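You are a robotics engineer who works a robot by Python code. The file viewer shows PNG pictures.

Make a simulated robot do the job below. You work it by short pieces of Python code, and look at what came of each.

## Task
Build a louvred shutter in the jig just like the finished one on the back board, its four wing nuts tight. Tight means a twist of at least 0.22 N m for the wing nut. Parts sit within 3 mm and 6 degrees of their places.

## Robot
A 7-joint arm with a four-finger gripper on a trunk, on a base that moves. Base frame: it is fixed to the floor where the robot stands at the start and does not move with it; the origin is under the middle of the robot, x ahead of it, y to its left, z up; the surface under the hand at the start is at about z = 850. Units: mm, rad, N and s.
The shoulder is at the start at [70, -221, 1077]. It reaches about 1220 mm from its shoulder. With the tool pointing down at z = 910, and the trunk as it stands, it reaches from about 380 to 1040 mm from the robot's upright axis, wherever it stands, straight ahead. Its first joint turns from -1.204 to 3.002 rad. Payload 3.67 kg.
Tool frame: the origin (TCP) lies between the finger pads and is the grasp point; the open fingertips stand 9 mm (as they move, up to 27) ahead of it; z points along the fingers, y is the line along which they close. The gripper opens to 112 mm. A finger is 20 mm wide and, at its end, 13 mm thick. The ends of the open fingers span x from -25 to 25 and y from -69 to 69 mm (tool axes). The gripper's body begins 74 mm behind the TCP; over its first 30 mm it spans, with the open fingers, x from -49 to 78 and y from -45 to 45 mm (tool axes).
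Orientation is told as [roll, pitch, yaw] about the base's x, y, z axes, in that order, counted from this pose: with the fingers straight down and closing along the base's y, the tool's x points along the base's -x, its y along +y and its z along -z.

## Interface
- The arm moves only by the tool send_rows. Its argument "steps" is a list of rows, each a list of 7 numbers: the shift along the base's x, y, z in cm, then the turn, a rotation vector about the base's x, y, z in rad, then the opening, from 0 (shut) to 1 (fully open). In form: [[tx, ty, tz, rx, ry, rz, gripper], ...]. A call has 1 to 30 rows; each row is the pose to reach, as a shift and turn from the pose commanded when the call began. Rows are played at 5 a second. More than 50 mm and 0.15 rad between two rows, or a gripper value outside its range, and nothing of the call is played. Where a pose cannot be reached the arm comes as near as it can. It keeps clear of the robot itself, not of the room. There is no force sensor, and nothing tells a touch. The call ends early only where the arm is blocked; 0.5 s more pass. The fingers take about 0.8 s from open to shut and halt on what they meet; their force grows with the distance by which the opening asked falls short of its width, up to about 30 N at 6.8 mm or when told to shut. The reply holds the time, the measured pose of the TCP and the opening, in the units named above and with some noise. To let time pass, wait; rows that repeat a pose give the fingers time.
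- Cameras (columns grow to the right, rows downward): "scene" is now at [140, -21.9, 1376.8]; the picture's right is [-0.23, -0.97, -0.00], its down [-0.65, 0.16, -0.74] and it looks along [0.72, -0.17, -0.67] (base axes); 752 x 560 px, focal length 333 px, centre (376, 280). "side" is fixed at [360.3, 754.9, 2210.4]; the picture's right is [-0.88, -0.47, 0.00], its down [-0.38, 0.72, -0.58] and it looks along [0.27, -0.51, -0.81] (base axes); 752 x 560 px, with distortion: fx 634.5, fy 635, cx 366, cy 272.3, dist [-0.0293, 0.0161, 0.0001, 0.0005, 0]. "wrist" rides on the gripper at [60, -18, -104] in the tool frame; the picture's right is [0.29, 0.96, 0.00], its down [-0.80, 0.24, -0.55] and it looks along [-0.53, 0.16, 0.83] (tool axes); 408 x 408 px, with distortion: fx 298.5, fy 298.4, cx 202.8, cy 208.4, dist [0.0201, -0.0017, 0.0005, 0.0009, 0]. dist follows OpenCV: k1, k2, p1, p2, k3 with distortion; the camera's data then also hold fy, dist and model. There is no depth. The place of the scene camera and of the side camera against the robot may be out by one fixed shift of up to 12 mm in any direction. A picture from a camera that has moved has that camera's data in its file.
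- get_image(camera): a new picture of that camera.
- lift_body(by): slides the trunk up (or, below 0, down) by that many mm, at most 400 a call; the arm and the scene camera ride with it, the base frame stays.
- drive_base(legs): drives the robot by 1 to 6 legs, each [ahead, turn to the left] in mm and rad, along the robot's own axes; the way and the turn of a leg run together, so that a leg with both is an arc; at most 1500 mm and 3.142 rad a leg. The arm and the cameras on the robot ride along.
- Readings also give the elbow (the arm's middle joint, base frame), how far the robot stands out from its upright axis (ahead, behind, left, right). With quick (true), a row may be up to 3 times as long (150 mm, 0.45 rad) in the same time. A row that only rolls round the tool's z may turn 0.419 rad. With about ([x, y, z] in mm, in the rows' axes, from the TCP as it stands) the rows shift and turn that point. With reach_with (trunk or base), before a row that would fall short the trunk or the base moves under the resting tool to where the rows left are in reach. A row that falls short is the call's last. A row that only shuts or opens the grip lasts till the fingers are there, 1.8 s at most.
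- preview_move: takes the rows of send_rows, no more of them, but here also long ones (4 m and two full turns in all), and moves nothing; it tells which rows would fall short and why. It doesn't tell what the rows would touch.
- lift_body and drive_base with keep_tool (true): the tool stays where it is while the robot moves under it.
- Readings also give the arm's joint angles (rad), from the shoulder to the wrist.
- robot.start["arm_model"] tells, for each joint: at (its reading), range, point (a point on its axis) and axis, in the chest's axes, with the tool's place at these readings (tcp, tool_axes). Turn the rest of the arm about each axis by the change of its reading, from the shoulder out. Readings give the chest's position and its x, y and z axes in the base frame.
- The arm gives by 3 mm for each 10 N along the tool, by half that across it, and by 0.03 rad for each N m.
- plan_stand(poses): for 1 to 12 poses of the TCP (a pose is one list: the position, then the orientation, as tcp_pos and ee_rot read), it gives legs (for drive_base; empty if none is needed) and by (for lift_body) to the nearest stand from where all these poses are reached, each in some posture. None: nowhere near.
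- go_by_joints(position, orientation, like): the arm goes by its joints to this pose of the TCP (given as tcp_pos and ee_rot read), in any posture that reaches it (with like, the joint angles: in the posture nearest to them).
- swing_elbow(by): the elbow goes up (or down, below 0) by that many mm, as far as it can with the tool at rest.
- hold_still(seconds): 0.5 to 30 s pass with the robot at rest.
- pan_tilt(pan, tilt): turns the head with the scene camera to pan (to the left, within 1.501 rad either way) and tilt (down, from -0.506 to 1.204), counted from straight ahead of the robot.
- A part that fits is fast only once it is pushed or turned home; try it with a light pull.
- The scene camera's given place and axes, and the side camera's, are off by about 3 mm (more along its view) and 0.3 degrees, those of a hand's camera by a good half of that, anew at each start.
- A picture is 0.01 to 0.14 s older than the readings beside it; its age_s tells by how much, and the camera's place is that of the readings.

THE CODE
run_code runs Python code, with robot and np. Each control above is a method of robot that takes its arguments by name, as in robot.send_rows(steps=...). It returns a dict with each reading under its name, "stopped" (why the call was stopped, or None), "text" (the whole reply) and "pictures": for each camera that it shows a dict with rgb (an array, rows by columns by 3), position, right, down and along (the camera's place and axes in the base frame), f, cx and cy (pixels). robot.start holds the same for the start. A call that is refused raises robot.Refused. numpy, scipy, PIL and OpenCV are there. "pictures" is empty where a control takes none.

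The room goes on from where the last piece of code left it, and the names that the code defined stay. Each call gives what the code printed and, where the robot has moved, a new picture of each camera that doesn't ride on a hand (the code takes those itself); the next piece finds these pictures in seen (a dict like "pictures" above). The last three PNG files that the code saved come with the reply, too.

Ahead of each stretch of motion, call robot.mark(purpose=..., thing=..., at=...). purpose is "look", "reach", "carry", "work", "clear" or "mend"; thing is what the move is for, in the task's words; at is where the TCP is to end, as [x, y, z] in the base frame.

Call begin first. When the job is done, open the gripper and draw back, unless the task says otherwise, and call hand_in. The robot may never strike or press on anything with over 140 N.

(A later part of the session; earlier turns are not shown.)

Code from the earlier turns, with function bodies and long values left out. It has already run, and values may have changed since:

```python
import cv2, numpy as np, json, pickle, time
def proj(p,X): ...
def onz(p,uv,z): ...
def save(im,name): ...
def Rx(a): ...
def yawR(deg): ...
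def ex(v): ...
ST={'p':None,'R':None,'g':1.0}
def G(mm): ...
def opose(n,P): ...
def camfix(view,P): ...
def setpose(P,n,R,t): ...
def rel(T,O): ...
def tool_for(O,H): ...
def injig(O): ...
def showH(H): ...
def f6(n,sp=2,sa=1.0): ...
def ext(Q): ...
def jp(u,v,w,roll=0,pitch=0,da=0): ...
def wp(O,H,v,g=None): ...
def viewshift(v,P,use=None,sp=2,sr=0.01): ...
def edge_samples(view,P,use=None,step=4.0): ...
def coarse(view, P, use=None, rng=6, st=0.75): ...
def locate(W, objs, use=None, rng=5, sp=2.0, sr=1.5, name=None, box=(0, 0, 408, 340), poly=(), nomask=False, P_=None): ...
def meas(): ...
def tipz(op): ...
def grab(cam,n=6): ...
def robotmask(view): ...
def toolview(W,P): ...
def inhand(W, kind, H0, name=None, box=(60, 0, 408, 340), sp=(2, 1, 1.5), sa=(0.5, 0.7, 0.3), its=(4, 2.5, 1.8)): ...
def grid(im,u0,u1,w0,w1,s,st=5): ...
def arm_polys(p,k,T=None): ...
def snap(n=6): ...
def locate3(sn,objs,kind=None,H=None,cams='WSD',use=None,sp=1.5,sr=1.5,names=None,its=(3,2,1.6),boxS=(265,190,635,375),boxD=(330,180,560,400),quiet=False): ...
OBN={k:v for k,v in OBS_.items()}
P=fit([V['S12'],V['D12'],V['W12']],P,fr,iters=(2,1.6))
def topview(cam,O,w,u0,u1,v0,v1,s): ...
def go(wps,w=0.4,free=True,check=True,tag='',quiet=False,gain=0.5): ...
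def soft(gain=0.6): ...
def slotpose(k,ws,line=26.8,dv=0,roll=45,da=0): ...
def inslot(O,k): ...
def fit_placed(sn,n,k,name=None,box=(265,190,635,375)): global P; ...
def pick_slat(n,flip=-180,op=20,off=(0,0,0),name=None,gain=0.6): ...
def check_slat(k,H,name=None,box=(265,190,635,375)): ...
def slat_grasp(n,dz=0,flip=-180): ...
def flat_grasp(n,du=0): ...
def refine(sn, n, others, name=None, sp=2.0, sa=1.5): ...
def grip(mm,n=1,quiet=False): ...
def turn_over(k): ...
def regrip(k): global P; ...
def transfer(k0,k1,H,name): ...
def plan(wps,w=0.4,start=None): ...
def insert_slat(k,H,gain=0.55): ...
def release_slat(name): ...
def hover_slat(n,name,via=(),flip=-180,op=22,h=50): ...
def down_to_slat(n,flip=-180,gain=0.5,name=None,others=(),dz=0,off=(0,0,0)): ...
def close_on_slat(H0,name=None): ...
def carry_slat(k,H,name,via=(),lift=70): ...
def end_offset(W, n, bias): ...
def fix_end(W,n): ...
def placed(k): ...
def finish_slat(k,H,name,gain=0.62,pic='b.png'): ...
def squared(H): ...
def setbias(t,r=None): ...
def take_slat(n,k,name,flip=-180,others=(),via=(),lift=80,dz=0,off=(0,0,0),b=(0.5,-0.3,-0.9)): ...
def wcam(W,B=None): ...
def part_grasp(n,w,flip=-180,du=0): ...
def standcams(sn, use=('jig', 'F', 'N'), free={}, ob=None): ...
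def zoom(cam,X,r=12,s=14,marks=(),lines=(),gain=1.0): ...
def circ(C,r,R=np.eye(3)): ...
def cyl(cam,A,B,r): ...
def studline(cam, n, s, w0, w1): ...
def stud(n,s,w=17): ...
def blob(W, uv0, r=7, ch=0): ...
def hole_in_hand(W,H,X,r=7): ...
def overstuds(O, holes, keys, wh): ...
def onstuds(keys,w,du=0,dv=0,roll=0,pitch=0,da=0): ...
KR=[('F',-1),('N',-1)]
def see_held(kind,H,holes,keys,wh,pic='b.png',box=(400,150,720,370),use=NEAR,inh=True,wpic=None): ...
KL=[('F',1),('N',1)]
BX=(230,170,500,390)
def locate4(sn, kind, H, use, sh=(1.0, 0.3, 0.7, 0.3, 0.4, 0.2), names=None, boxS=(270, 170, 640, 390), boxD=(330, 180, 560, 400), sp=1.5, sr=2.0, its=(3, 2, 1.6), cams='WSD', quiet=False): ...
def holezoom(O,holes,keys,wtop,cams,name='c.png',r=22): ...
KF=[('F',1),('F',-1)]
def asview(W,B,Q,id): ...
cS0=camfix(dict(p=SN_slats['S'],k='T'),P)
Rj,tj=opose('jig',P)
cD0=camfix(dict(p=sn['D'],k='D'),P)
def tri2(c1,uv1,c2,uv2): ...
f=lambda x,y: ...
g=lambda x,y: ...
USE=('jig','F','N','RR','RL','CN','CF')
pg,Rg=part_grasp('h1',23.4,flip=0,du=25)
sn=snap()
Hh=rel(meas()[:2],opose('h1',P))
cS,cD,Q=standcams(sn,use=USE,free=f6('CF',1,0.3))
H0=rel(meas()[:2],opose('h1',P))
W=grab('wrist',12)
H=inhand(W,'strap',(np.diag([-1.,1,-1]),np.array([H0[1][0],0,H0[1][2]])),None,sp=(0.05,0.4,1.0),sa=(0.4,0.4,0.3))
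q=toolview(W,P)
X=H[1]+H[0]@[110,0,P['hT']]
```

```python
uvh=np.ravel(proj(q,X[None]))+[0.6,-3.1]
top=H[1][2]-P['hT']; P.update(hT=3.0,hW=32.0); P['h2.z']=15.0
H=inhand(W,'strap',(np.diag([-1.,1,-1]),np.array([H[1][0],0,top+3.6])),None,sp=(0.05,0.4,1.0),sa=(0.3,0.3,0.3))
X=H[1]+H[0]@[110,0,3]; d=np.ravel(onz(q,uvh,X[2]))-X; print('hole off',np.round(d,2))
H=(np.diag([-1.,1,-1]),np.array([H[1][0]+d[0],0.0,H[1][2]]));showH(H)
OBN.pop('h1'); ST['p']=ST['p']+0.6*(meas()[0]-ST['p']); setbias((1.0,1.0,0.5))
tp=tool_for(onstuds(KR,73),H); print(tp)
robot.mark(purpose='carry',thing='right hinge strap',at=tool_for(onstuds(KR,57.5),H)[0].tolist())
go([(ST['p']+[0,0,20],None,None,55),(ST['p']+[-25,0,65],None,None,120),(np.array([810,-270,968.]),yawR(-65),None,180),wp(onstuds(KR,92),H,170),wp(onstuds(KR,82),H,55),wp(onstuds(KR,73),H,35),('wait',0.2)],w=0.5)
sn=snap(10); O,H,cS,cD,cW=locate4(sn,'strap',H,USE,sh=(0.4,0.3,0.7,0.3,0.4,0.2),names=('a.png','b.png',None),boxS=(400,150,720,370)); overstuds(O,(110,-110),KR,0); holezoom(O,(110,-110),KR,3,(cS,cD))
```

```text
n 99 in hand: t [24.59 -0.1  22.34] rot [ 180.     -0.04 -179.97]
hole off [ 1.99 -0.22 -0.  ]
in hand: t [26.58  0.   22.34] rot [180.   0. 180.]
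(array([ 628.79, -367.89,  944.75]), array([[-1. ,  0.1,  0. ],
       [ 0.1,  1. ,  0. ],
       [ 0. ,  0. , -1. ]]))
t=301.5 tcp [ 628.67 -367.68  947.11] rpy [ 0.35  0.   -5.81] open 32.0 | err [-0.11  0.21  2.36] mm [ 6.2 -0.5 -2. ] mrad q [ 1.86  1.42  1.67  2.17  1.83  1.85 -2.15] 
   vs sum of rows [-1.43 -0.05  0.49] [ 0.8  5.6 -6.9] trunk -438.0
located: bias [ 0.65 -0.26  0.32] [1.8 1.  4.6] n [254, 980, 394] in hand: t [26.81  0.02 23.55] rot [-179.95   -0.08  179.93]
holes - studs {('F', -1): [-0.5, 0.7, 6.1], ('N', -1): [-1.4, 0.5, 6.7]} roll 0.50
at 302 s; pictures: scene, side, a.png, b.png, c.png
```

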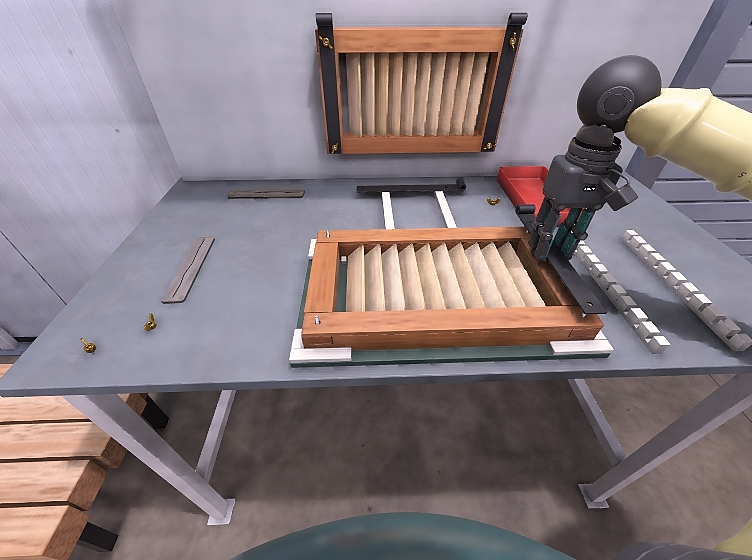

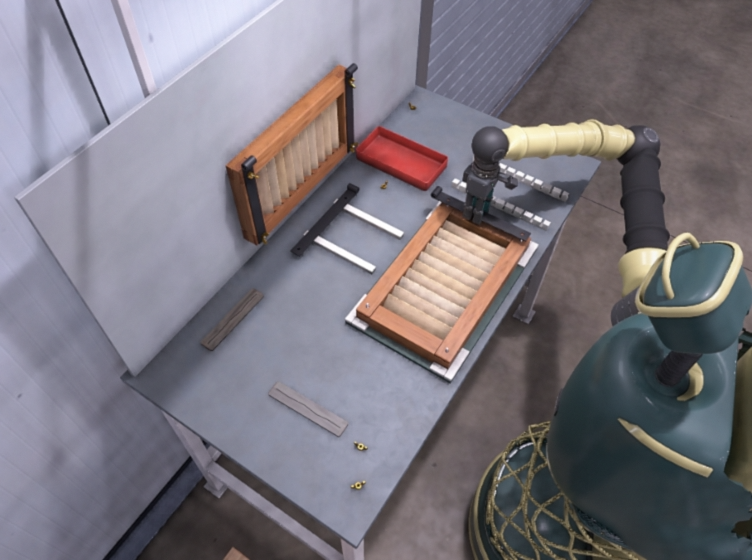

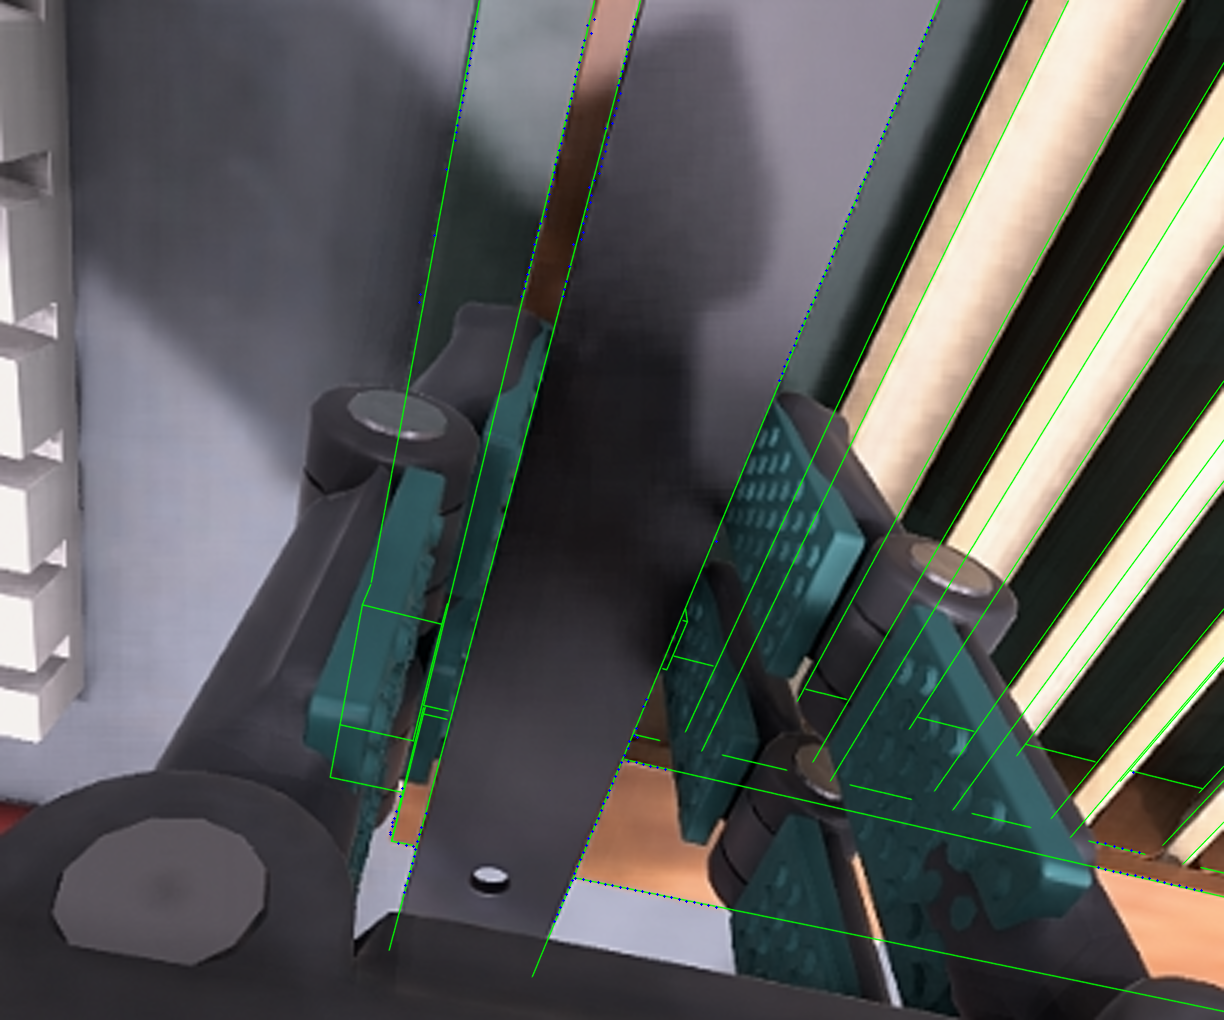

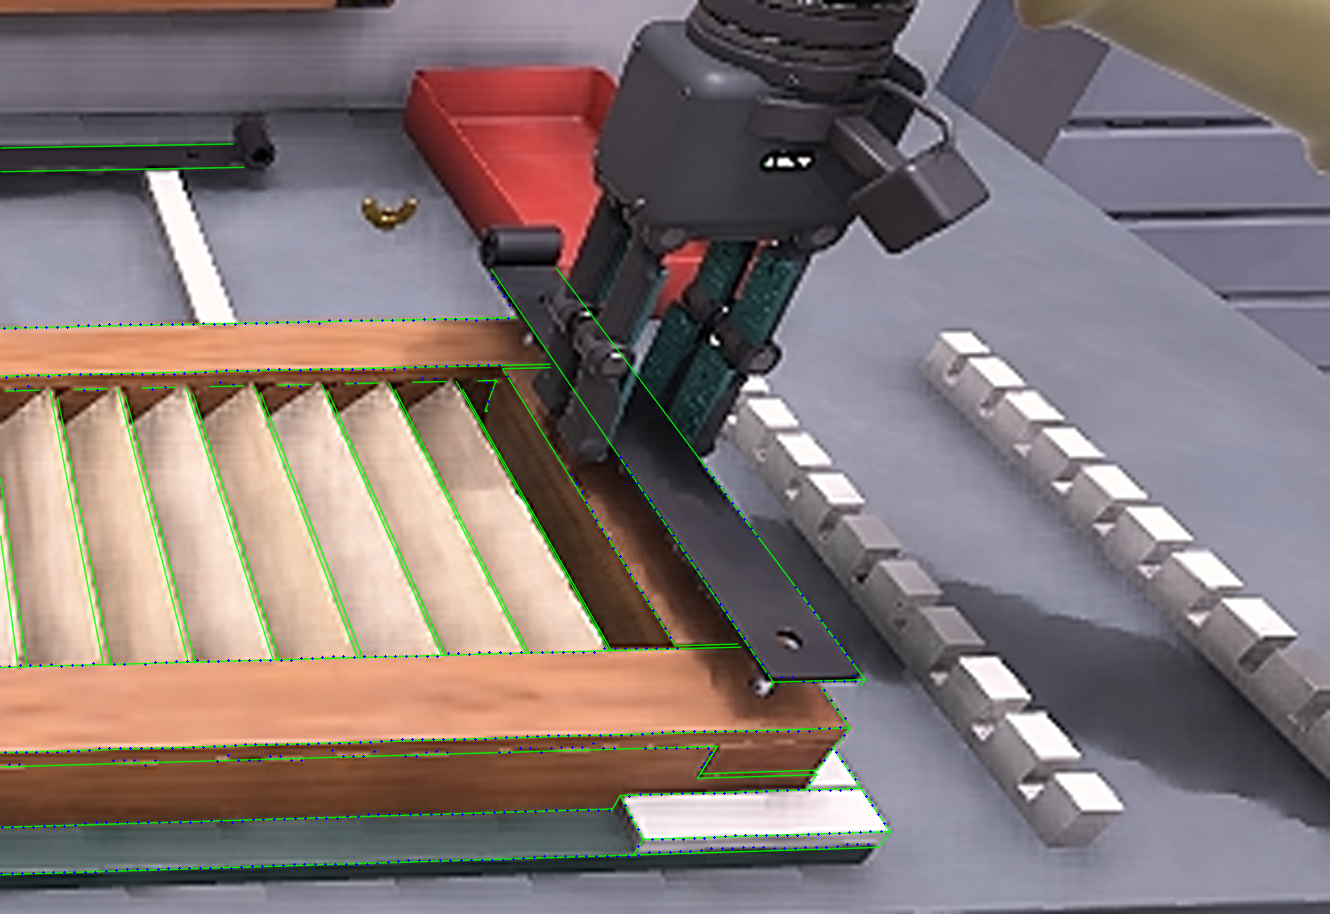

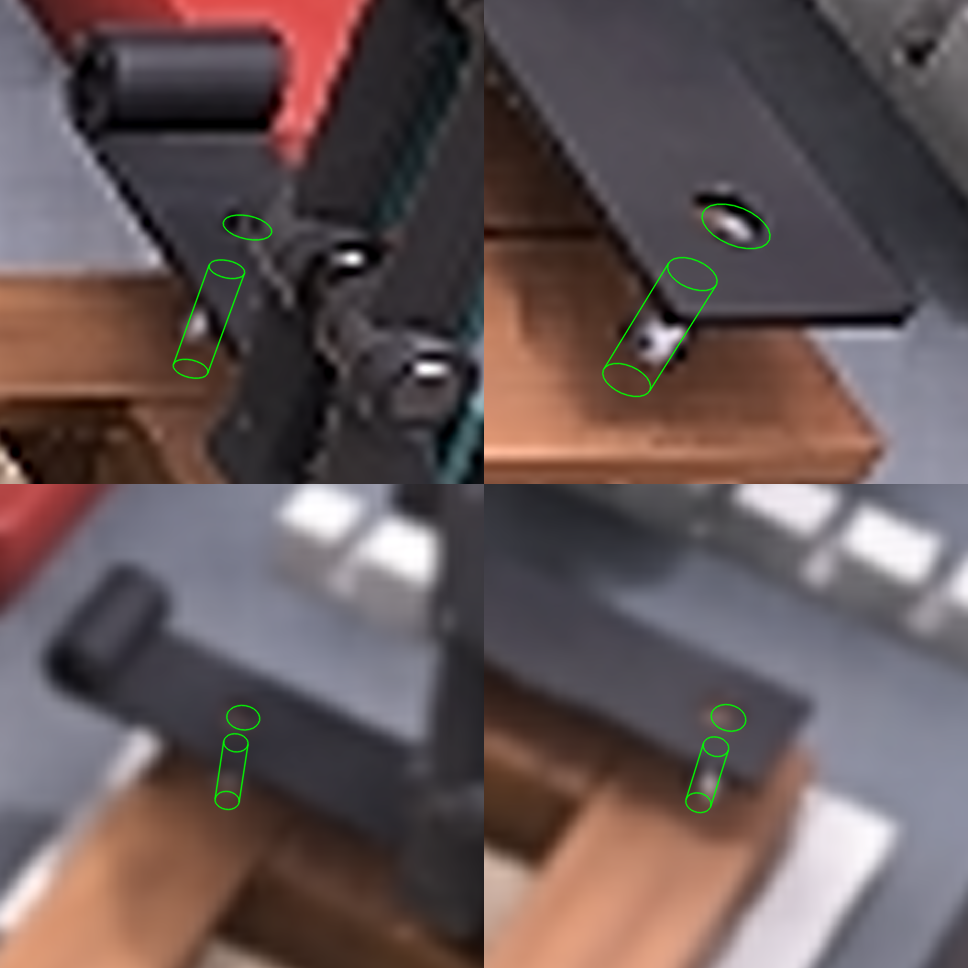

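```python
q=toolview(sn['W'],P); H=(H[0],H[1]+[-1.3,0,0]); P['hA']=128.8
O,H,cS,cD,cW=locate4(sn,'strap',H,USE,sh=(0.1,0.3,0.7,0.3,0.4,0.2)); overstuds(O,(110,-110),KR,0)
X=H[1]+H[0]@[110,0,3]; Xn=O[1]+O[0]@[-110,0,3]
save(np.hstack([zoom(q,X,r=15,s=20,gain=1.8,lines=[circ(X,4),circ(X+[0,0,3],4)]),zoom(cS,Xn,r=15,s=20,gain=1.8,lines=[circ(Xn,4),circ(Xn-[0,0,3],4)]+cyl(cS,stud('N',-1,43),stud('N',-1,56.3),3))]),'a.png')
```

```text
located: bias [ 0.33 -0.41  0.47] [0.8 0.9 2.1] n [250, 980, 395] in hand: t [25.52  0.08 23.86] rot [-179.87   -0.24  179.9 ]
holes - studs {('F', -1): [-0.8, -0.3, 5.7], ('N', -1): [-1.2, -0.5, 6.8]} roll 0.53
at 302 s; pictures: a.png
```

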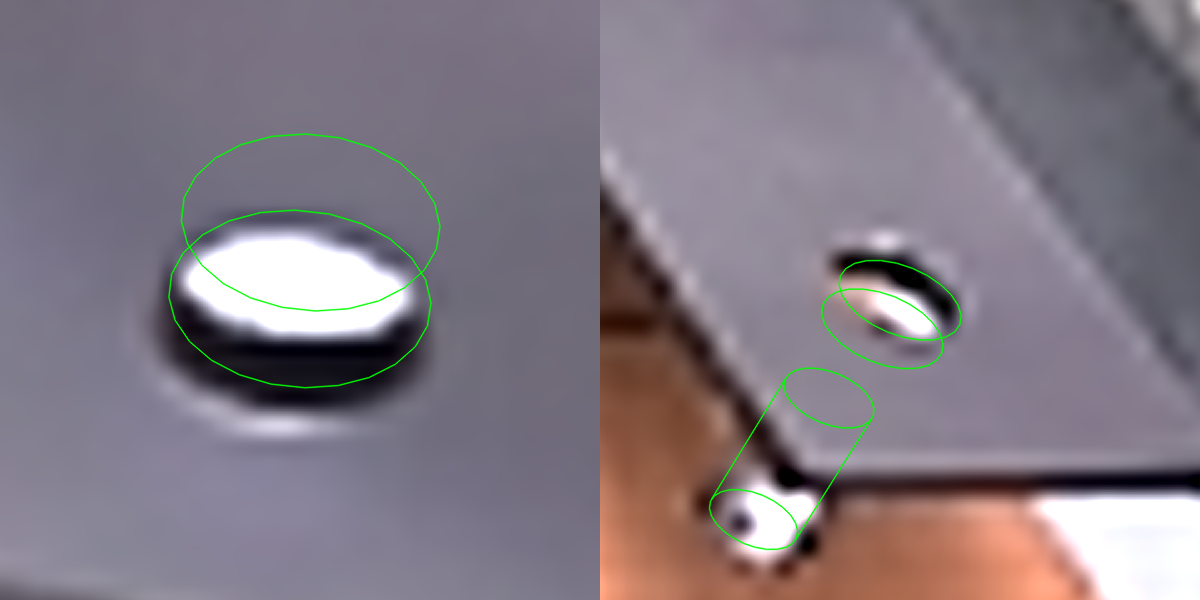

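```python
H=(H[0],H[1]+[-0.6,0,0]); P['hA']=129.2
soft(0.8)
go([wp(onstuds(KR,71.5,du=-0.1),H,12),wp(onstuds(KR,62,du=-0.1),H,18),('wait',0.1)],w=0.1)
sn=snap(8); O,H2,cS,cD,cW=locate4(sn,'strap',H,USE,sh=(0.3,0.3,1,0.3,0.7,0.2)); o=overstuds(O,(110,-110),KR,0)
def strapzoom(O,keys,cS,cW,name='a.png'):
    Xf=O[1]+O[0]@[110,0,3]; Xn=O[1]+O[0]@[-110,0,3]
    save(np.hstack([zoom(cW,Xf,r=25,s=12,gain=1.4),zoom(cS,Xn,r=15,s=20,gain=1.3)]),name)
strapzoom(O,KR,cS,cW)
```

```text
t=302.7 tcp [ 627.28 -370.91  935.95] rpy [-0.18 -0.28 -5.64] open 32.0 | err [ 0.26 -3.02  0.57] mm [-0.8 -0.5  2.8] mrad q [ 1.85  1.42  1.66  2.18  1.81  1.84 -2.15] 
   vs sum of rows [-1.01 -2.83  0.6 ] [-1.4  5.  -4.2] trunk -438.0
located: bias [ 0.37  1.62 -0.01] [2.3 2.1 1.6] n [283, 968, 394] in hand: t [24.75  0.34 23.76] rot [-179.79   -0.61 -179.99]
holes - studs {('F', -1): [-0.8, -0.4, -6.2], ('N', -1): [-0.9, -0.7, -4.6]} roll 0.11
at 303 s; pictures: scene, side, a.png
```

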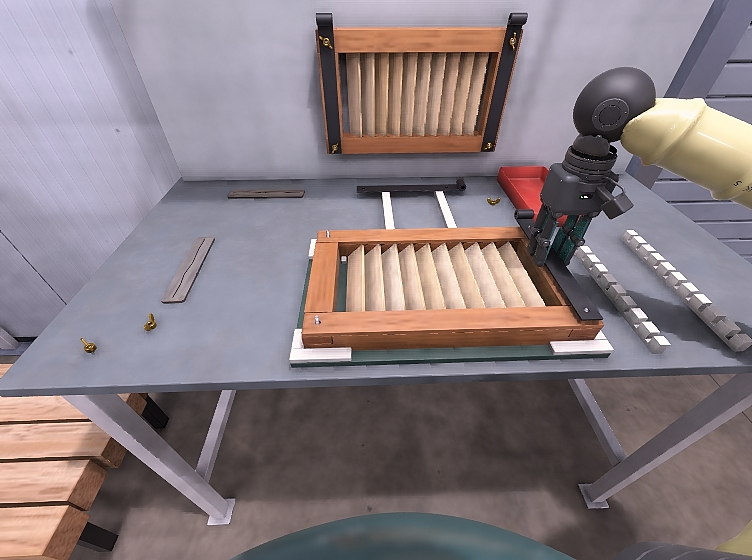

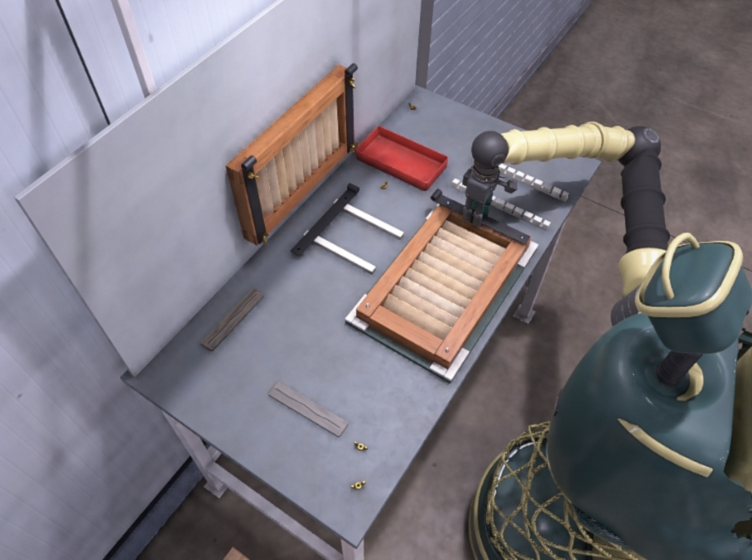

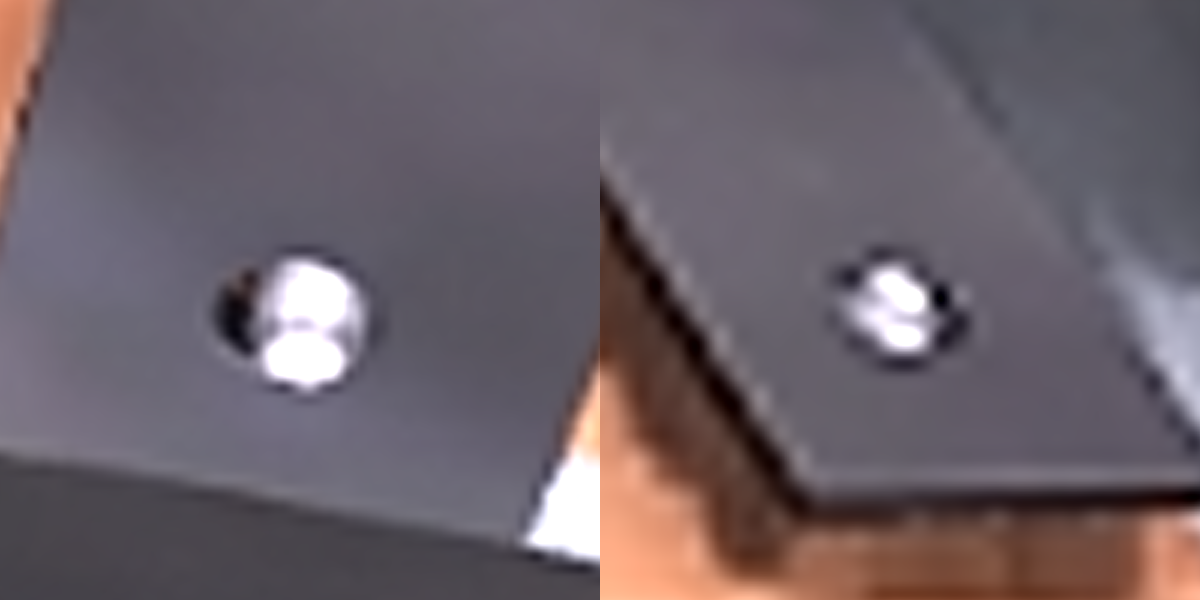

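```python
soft(0.7)
go([wp(onstuds(KR,57.0,du=0.1),H,14)],w=0.1)
robot.mark(purpose='clear',thing='right hinge strap',at=(ST['p']+[0,0,35]).tolist())
grip(41,quiet=True)
setpose(P,'HR',*onstuds(KR,54.3,du=-0.3,dv=-0.4)); OBN['HR']='strap'
setbias((-0.3,0.7,0.6))
pg,Rg=part_grasp('h2',23.2,flip=0,du=25); Rg=ex(np.radians(-2)*Rj[:,0])@Rg
robot.mark(purpose='reach',thing='left hinge strap',at=pg.tolist())
go([(ST['p']+[0,0,20],None,None,80),(ST['p']+[15,10,42],None,None,140),(np.array([890,-230,965.]),Rg,None,200),(pg+[-10,0,58],Rg,None,120),(pg+[-1,0,33],Rg,None,70),('wait',0.1)],w=0.55)
sn=snap(); Q=locate3(sn,OBN,use=USE+('h2',),names=('a.png','b.png',None),boxS=(270,30,640,390)); Hh=rel(meas()[:2],opose('h2',P)); showH(Hh)
cS,cD,Q=standcams(sn,use=USE+('HR',),free=f6('HR',1,0.3)); print(injig(opose('HR',Q)))
```

```text
t=303.4 tcp [ 626.72 -366.54  932.57] rpy [-0.1  -0.2  -5.63] open 32.0 | err [-0.32  1.15  2.2 ] mm [0.7 0.7 2.9] mrad q [ 1.84  1.43  1.65  2.19  1.81  1.83 -2.15] 
   vs sum of rows [-1.42 -1.38  2.77] [-0.9  5.5 -2. ] trunk -438.0
t=309.1 tcp [ 995.54 -210.66  920.38] rpy [  1.69  -0.39 -95.61] open 40.4 | err [ 0.55  1.64 -0.23] mm [-6.2  6.1  1.9] mrad q [ 1.75  0.7   1.57  1.26  1.64  1.7  -0.81] 
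   vs sum of rows [-0.55 -0.89  0.34] [ 0.8  5.5 -1.2] trunk -438.0
located: bias [-1.02  0.76  0.06] mrad [-0.2  0.2  0.5] n [144, 977, 368] sd [1.5  0.25 0.66 1.48 1.48 1.09]
in hand: t [23.81 -0.24 55.28] rot [ 178.32   -0.4  -179.85]
(array([-196.34,   -0.6 ,   53.56]), array([ -0.19,   0.19, -89.74]))
at 309 s; pictures: scene, side, a.png, b.png
```

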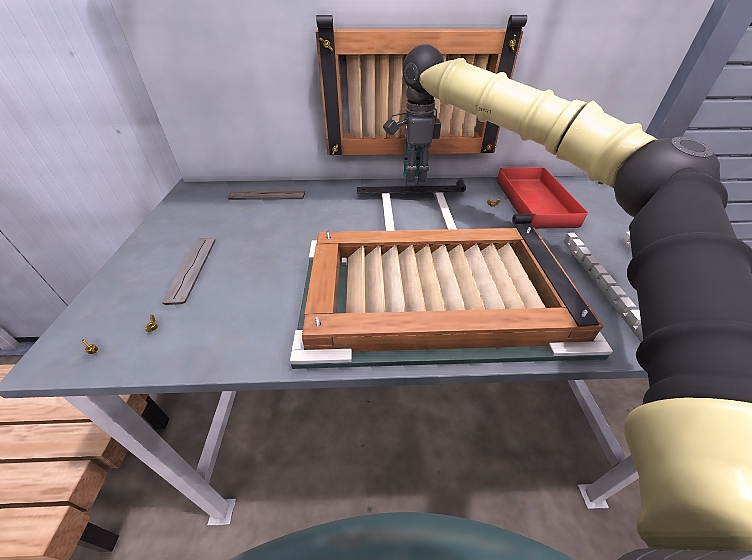

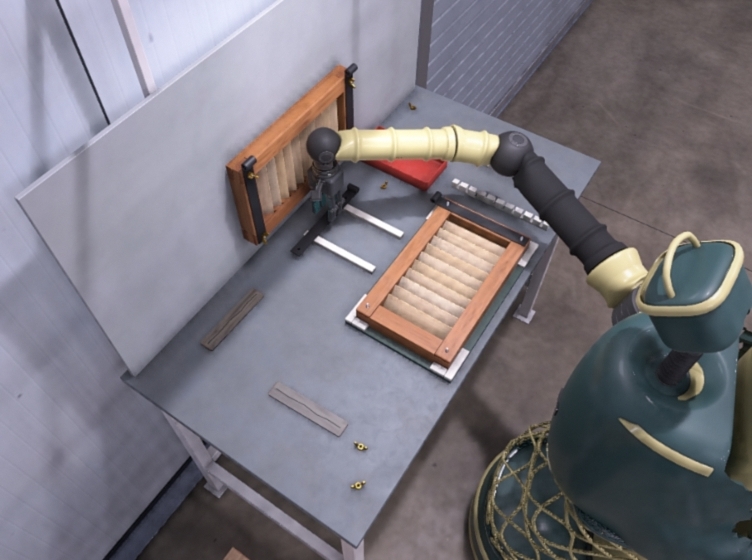

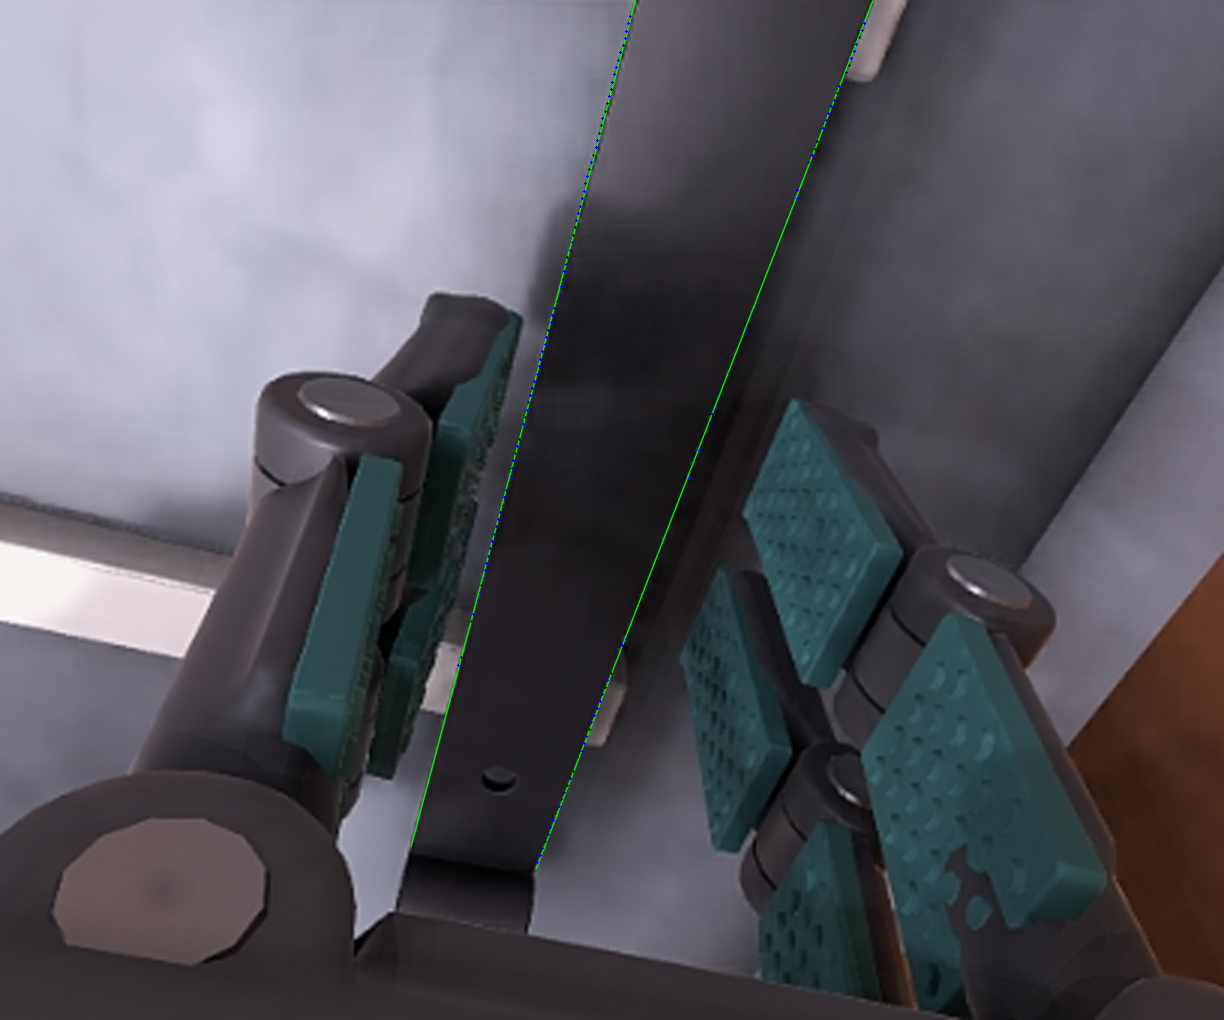

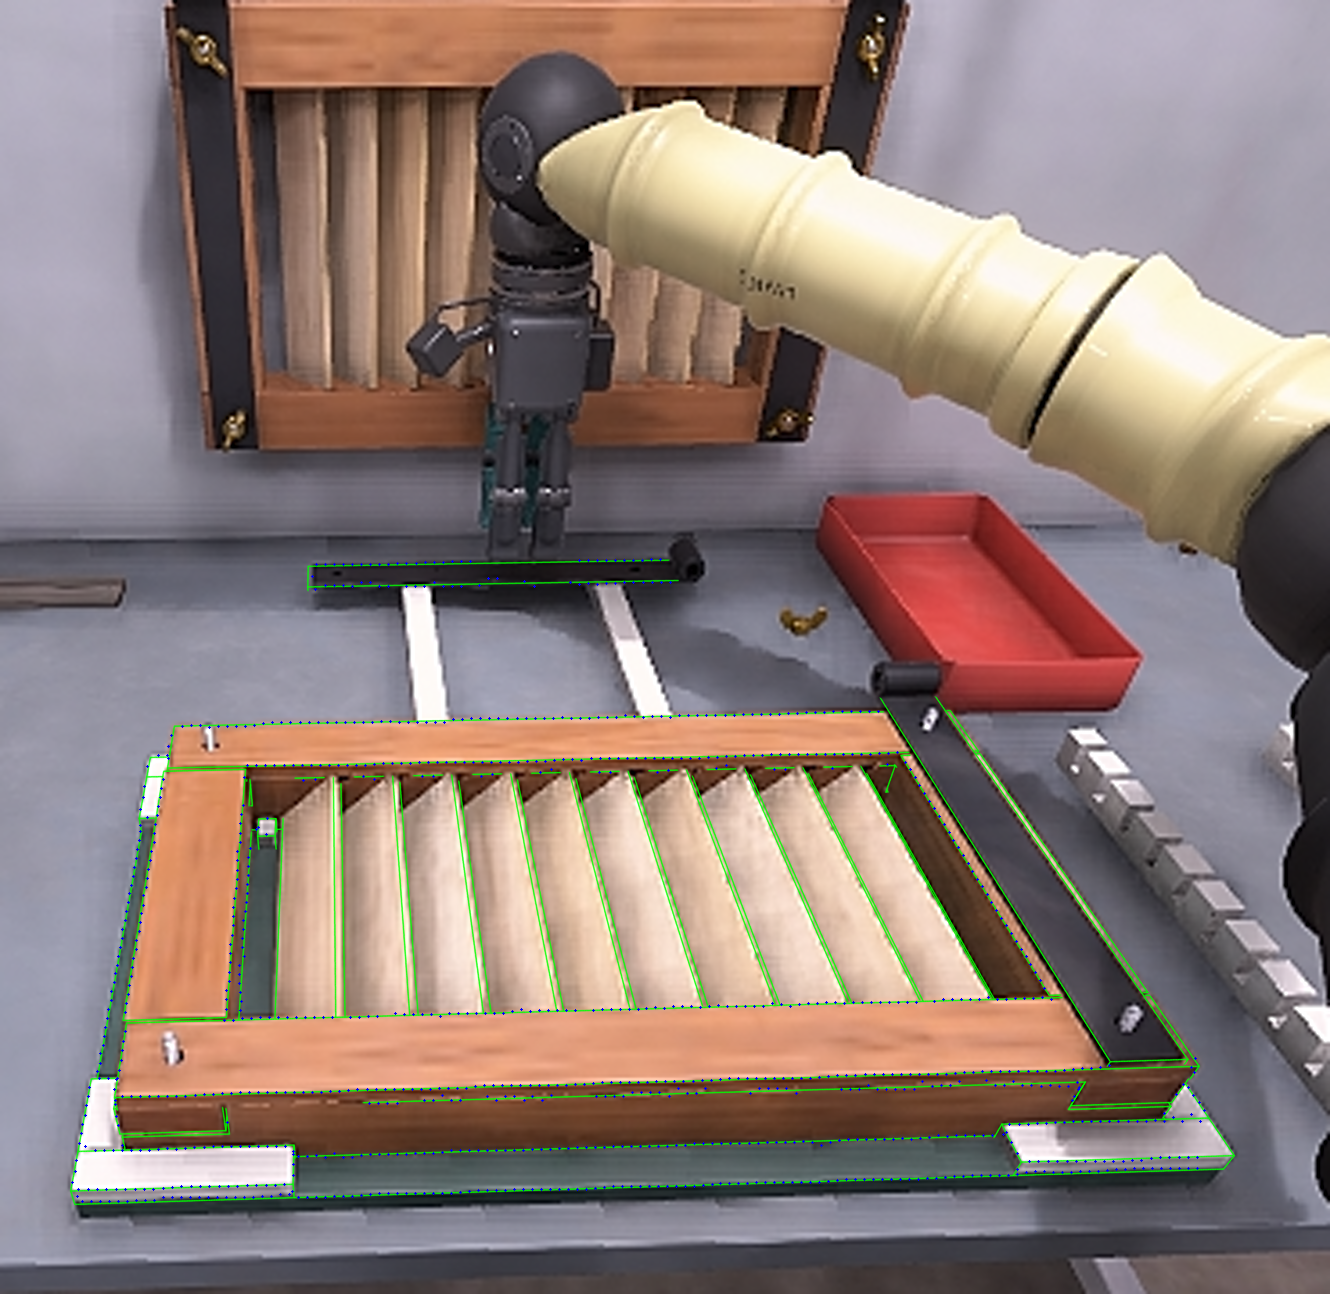

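```python
t_,e_=injig(opose('HR',Q)); setpose(P,'HR',*jp(t_[0],t_[1],54.2,da=e_[2]))
soft(0.75)
go([(pg+[-0.4,0,15],Rg,None,55),(pg,Rg,None,35),('wait',0.1)],w=0.3)
W=grab('wrist',6); locate(W,OBN,use=['h2'],rng=0,sp=1.0); H0=rel(meas()[:2],opose('h2',P)); showH(H0)
assert abs(H0[1][1])<2.5 and 20.5<H0[1][2]<25
r=grip(0); W=grab('wrist',12); 
H=inhand(W,'strap',(H0[0],np.array([H0[1][0],0,H0[1][2]])),None,sp=(0.05,0.4,1.0),sa=(0.4,0.4,0.3))
q=toolview(W,P); X=H[1]+H[0]@[110,0,P['hT']]
save(np.hstack([zoom(q,X,r=15,s=20,gain=2.2),zoom(q,X,r=15,s=20,gain=2.2,lines=[circ(X,4),circ(X+[0,0,P['hT']],4)])]),'a.png')
```

```text
t=310.6 tcp [ 995.79 -212.19  887.62] rpy [  2.13   0.16 -95.61] open 40.4 | err [-0.19  0.11  0.01] mm [ 2.7 -2.6  1.9] mrad q [ 1.72  0.72  1.56  1.29  1.63  1.65 -0.8 ] 
   vs sum of rows [-0.7  -1.2   0.55] [5.1 1.3 0.1] trunk -438.0
located: bias [-0.99  0.74 -0.59] mrad [-0.3  0.1  0.6] n 127 med 0.39
in hand: t [24.86 -0.63 22.63] rot [ 177.86    0.16 -179.9 ]
t=311.2 tcp [ 996.42 -211.78  887.2 ] rpy [  2.09   0.11 -95.62] open 31.9 q [ 1.72  0.72  1.56  1.29  1.63  1.65 -0.8 ] 
n 75 in hand: t [24.86 -0.03 22.22] rot [ 177.89    0.07 -179.84]
at 311 s; pictures: scene, side, a.png
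```

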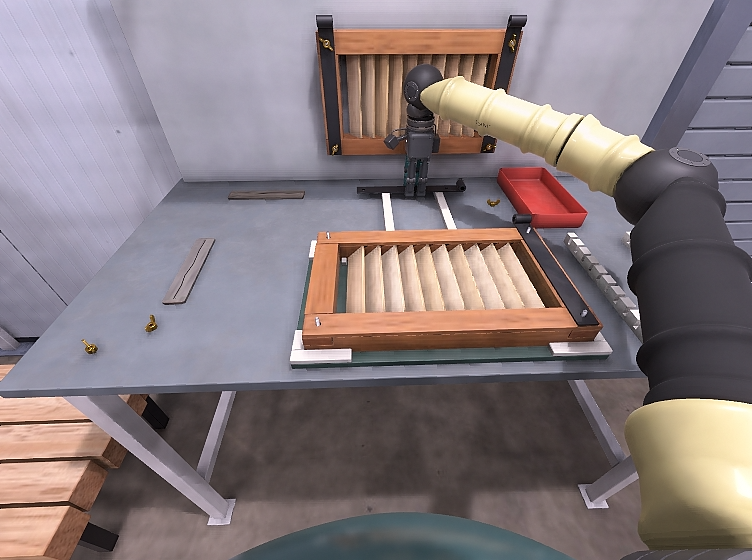

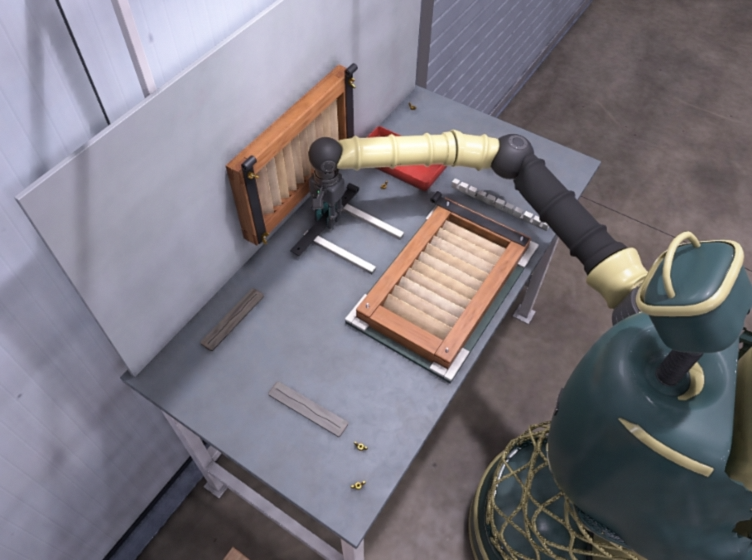

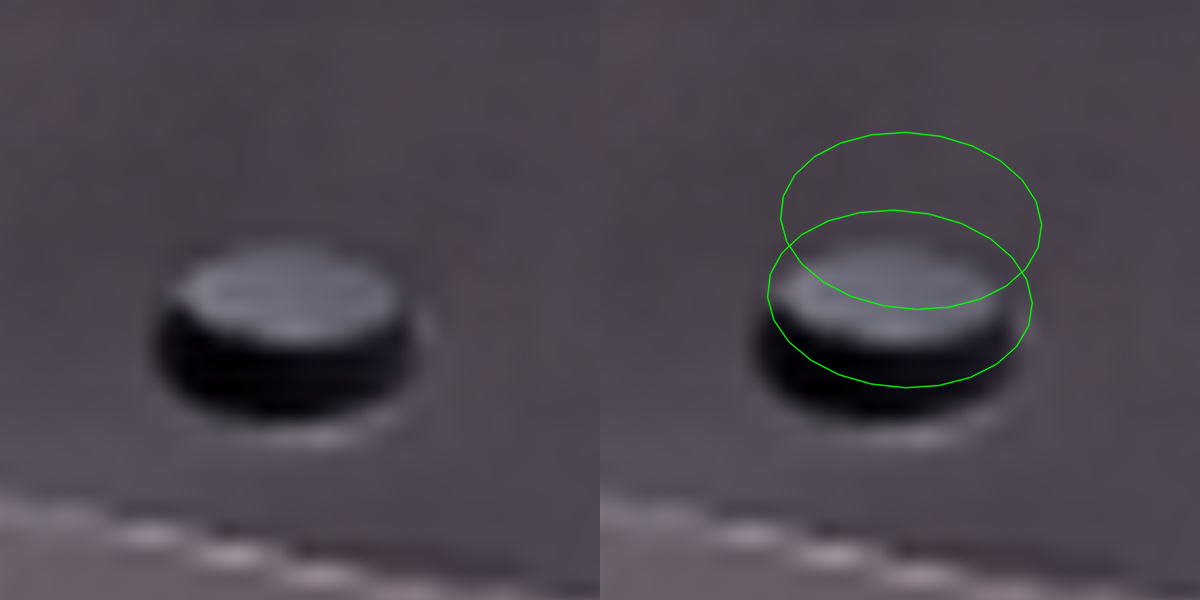

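```python
uvh=np.ravel(proj(q,X[None]))+[-0.6,1.8]
H=(Rx(np.radians(-1.0))@np.diag([-1.,1,-1]) if (Rx(np.radians(-1.0))@np.diag([-1.,1,-1]))[2,1]*H[0][2,1]>0 else Rx(np.radians(1.0))@np.diag([-1.,1,-1]),np.array([H[1][0],0.0,H[1][2]+0.5]))
X=H[1]+H[0]@[110,0,3]; d=np.ravel(onz(q,uvh,X[2]))-X; H=(H[0],H[1]+[d[0],0,0]); showH(H)
OBN.pop('h2'); ST['p']=ST['p']+0.6*(meas()[0]-ST['p']); setbias((1.0,0.3,0.3)); USE=USE+('HR',)
robot.mark(purpose='carry',thing='left hinge strap',at=tool_for(onstuds(KL,57.5),H)[0].tolist())
go([(ST['p']+[-1,0,18],None,None,55),(ST['p']+[-40,6,55],None,None,120),(np.array([880,-160,966.]),yawR(-90),None,170),wp(onstuds(KL,92),H,170),wp(onstuds(KL,82),H,55),wp(onstuds(KL,73),H,35),('wait',0.2)],w=0.55)
sn=snap(10); O,H,cS,cD,cW=locate4(sn,'strap',H,USE,sh=(0.4,0.3,0.7,0.7,0.4,0.2),names=(None,'b.png',None),boxS=BX); overstuds(O,(110,-110),KL,0)
q=toolview(sn['W'],P); X=H[1]+H[0]@[110,0,3]; Xn=O[1]+O[0]@[-110,0,3]
save(np.hstack([zoom(q,X,r=15,s=20,gain=1.5,lines=[circ(X,4),circ(X+[0,0,3],4)]),zoom(cS,Xn,r=15,s=20,gain=1.5,lines=[circ(Xn,4),circ(Xn-[0,0,3],4)]+cyl(cS,stud('N',1,43),stud('N',1,56.3),3))]),'a.png')
```

```text
in hand: t [22.4   0.   22.72] rot [179.   0. 180.]
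t=316.1 tcp [663.64  23.14 945.43] rpy [ 0.92  0.07 -5.72] open 31.9 | err [-0.56 -2.1   0.3 ] mm [-1.3  1.3  0.7] mrad q [ 1.8   0.65  1.68  2.04  1.85  1.69 -1.52] 
   vs sum of rows [-0.83 -3.09  1.25] [-5.3  3.6 -0.6] trunk -438.0
located: bias [-0.28  1.07 -0.89] [-0.8  1.1  1.5] n [295, 901, 274] in hand: t [22.1   0.02 22.68] rot [ 179.     -0.17 -179.92]
holes - studs {('F', 1): [-1.5, 1.6, 4.0], ('N', 1): [-1.7, 1.3, 5.2]} roll -0.13
at 316 s; pictures: scene, side, b.png, a.png
```

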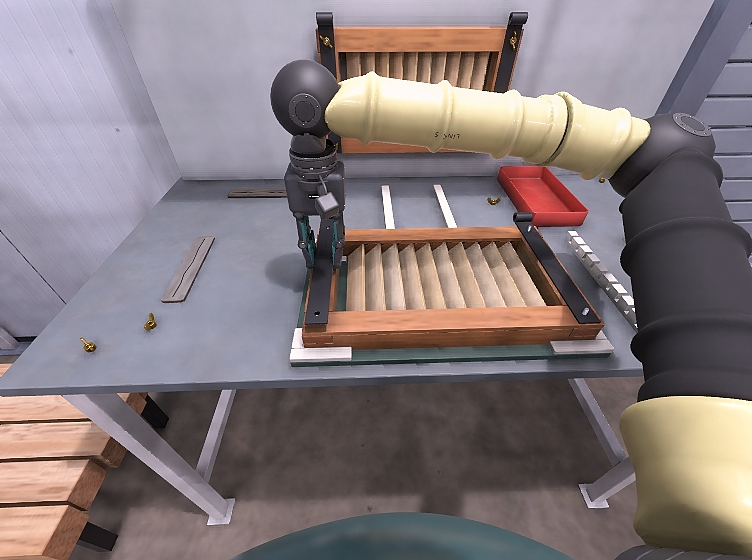

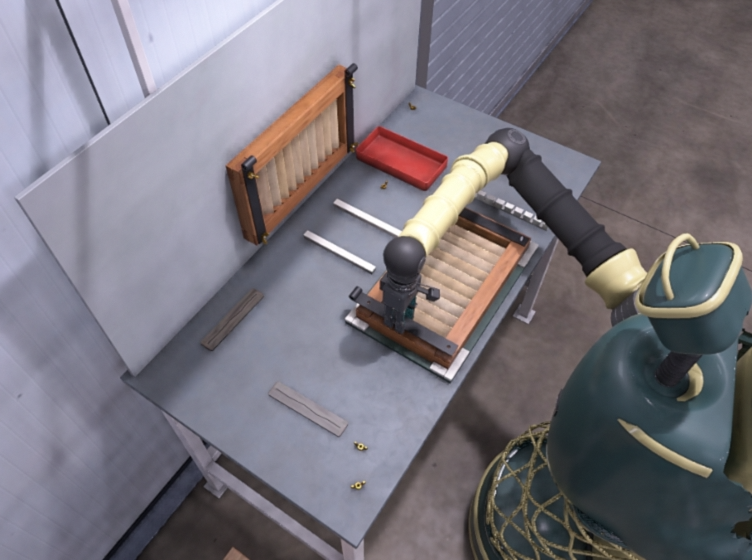

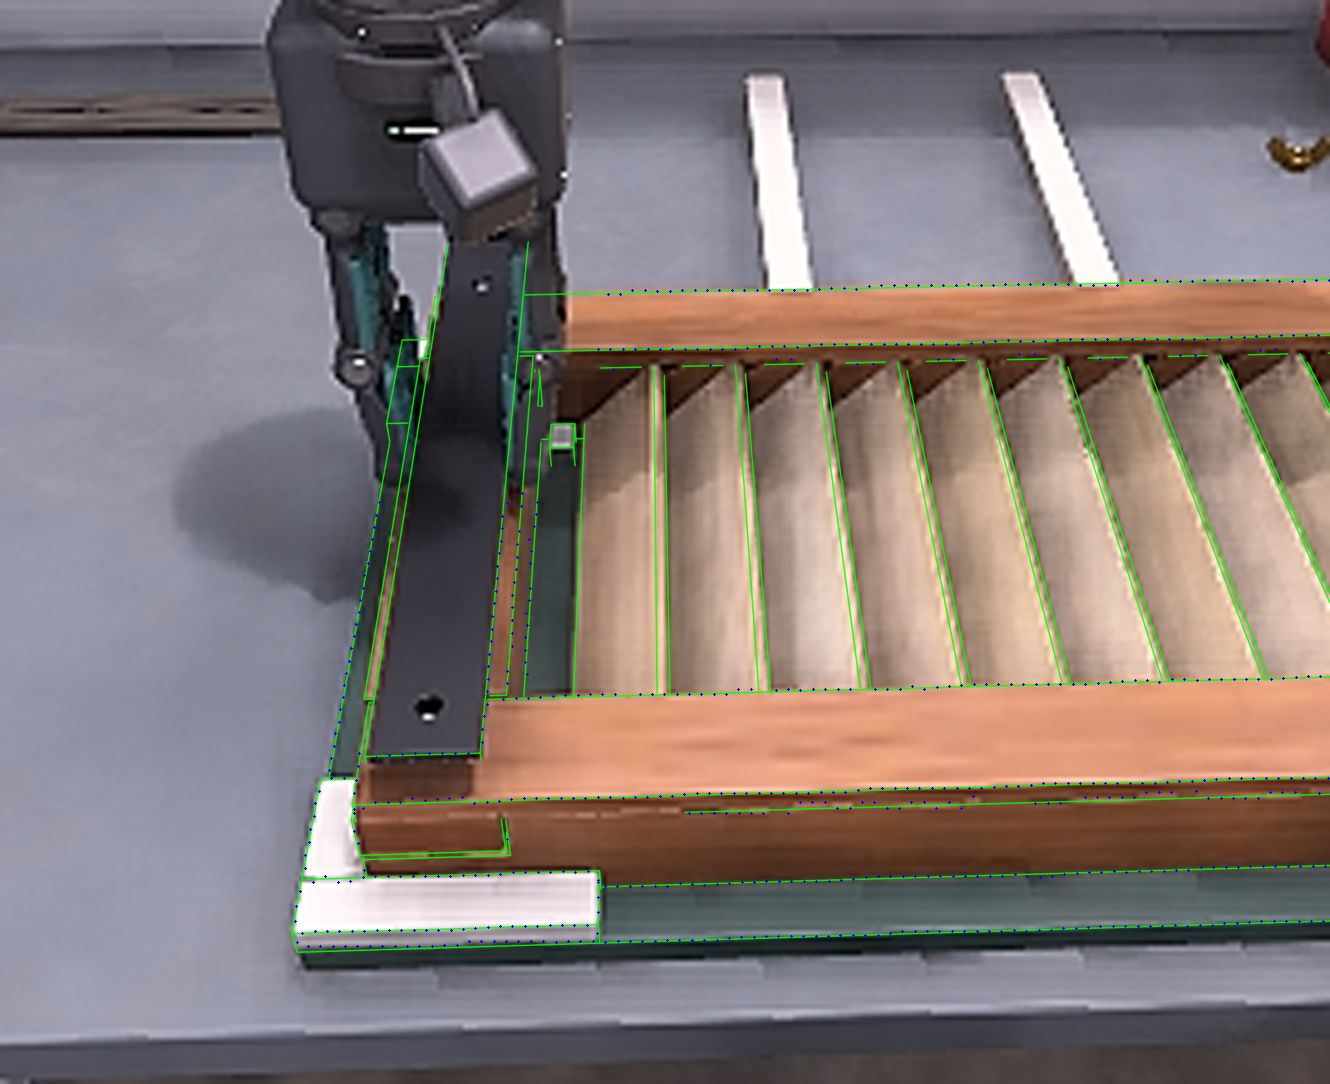

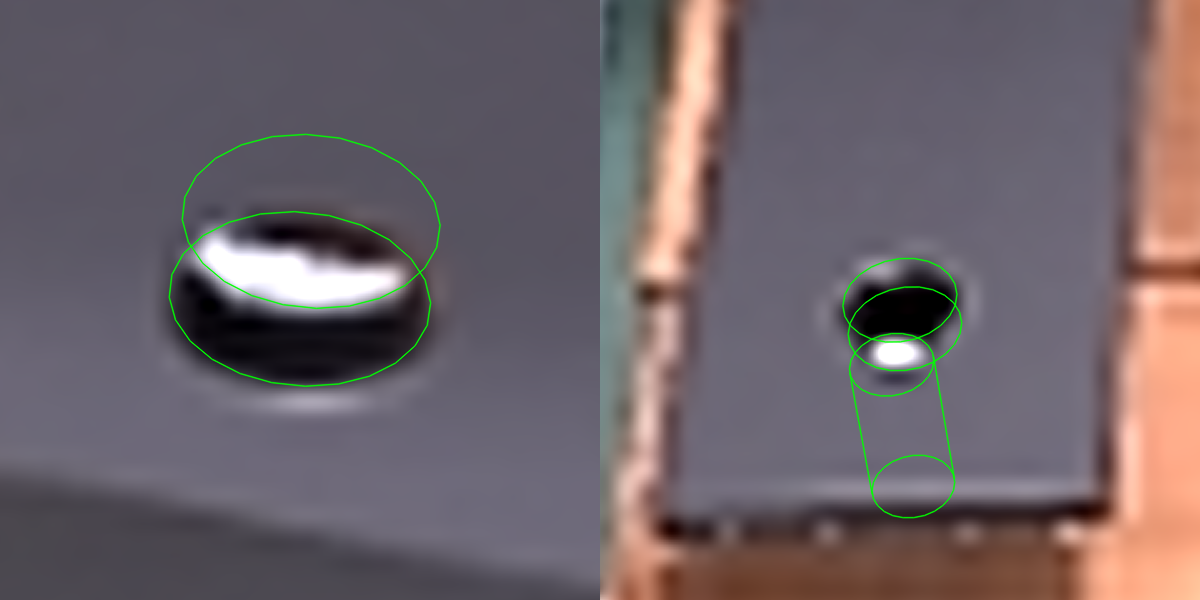

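```python
soft(0.85)
go([wp(onstuds(KL,71.5,dv=-0.2),H,10),wp(onstuds(KL,62,dv=-0.2),H,18),('wait',0.1)],w=0.1)
sn=snap(8); O,H2,cS,cD,cW=locate4(sn,'strap',H,USE,sh=(0.3,0.3,1,0.3,0.7,0.2)); o=overstuds(O,(110,-110),KL,0)
strapzoom(O,KL,cS,cW)
```

```text
t=317.4 tcp [664.49  25.89 933.15] rpy [ 0.78 -0.29 -5.62] open 31.9 | err [ 0.47  0.63 -1.  ] mm [-4.  -1.7  1.3] mrad q [ 1.79  0.65  1.66  2.04  1.83  1.68 -1.52] 
   vs sum of rows [-0.09 -2.26  0.38] [-9.1  1.5  0.4] trunk -438.0
located: bias [-1.03  1.04  1.08] [-0.6  0.8  1.3] n [329, 895, 284] in hand: t [21.94  0.02 22.79] rot [ 179.05   -0.31 -179.94]
holes - studs {('F', 1): [0.6, 0.1, -4.8], ('N', 1): [0.3, -0.2, -4.8]} roll -0.16
at 317 s; pictures: scene, side, a.png
```

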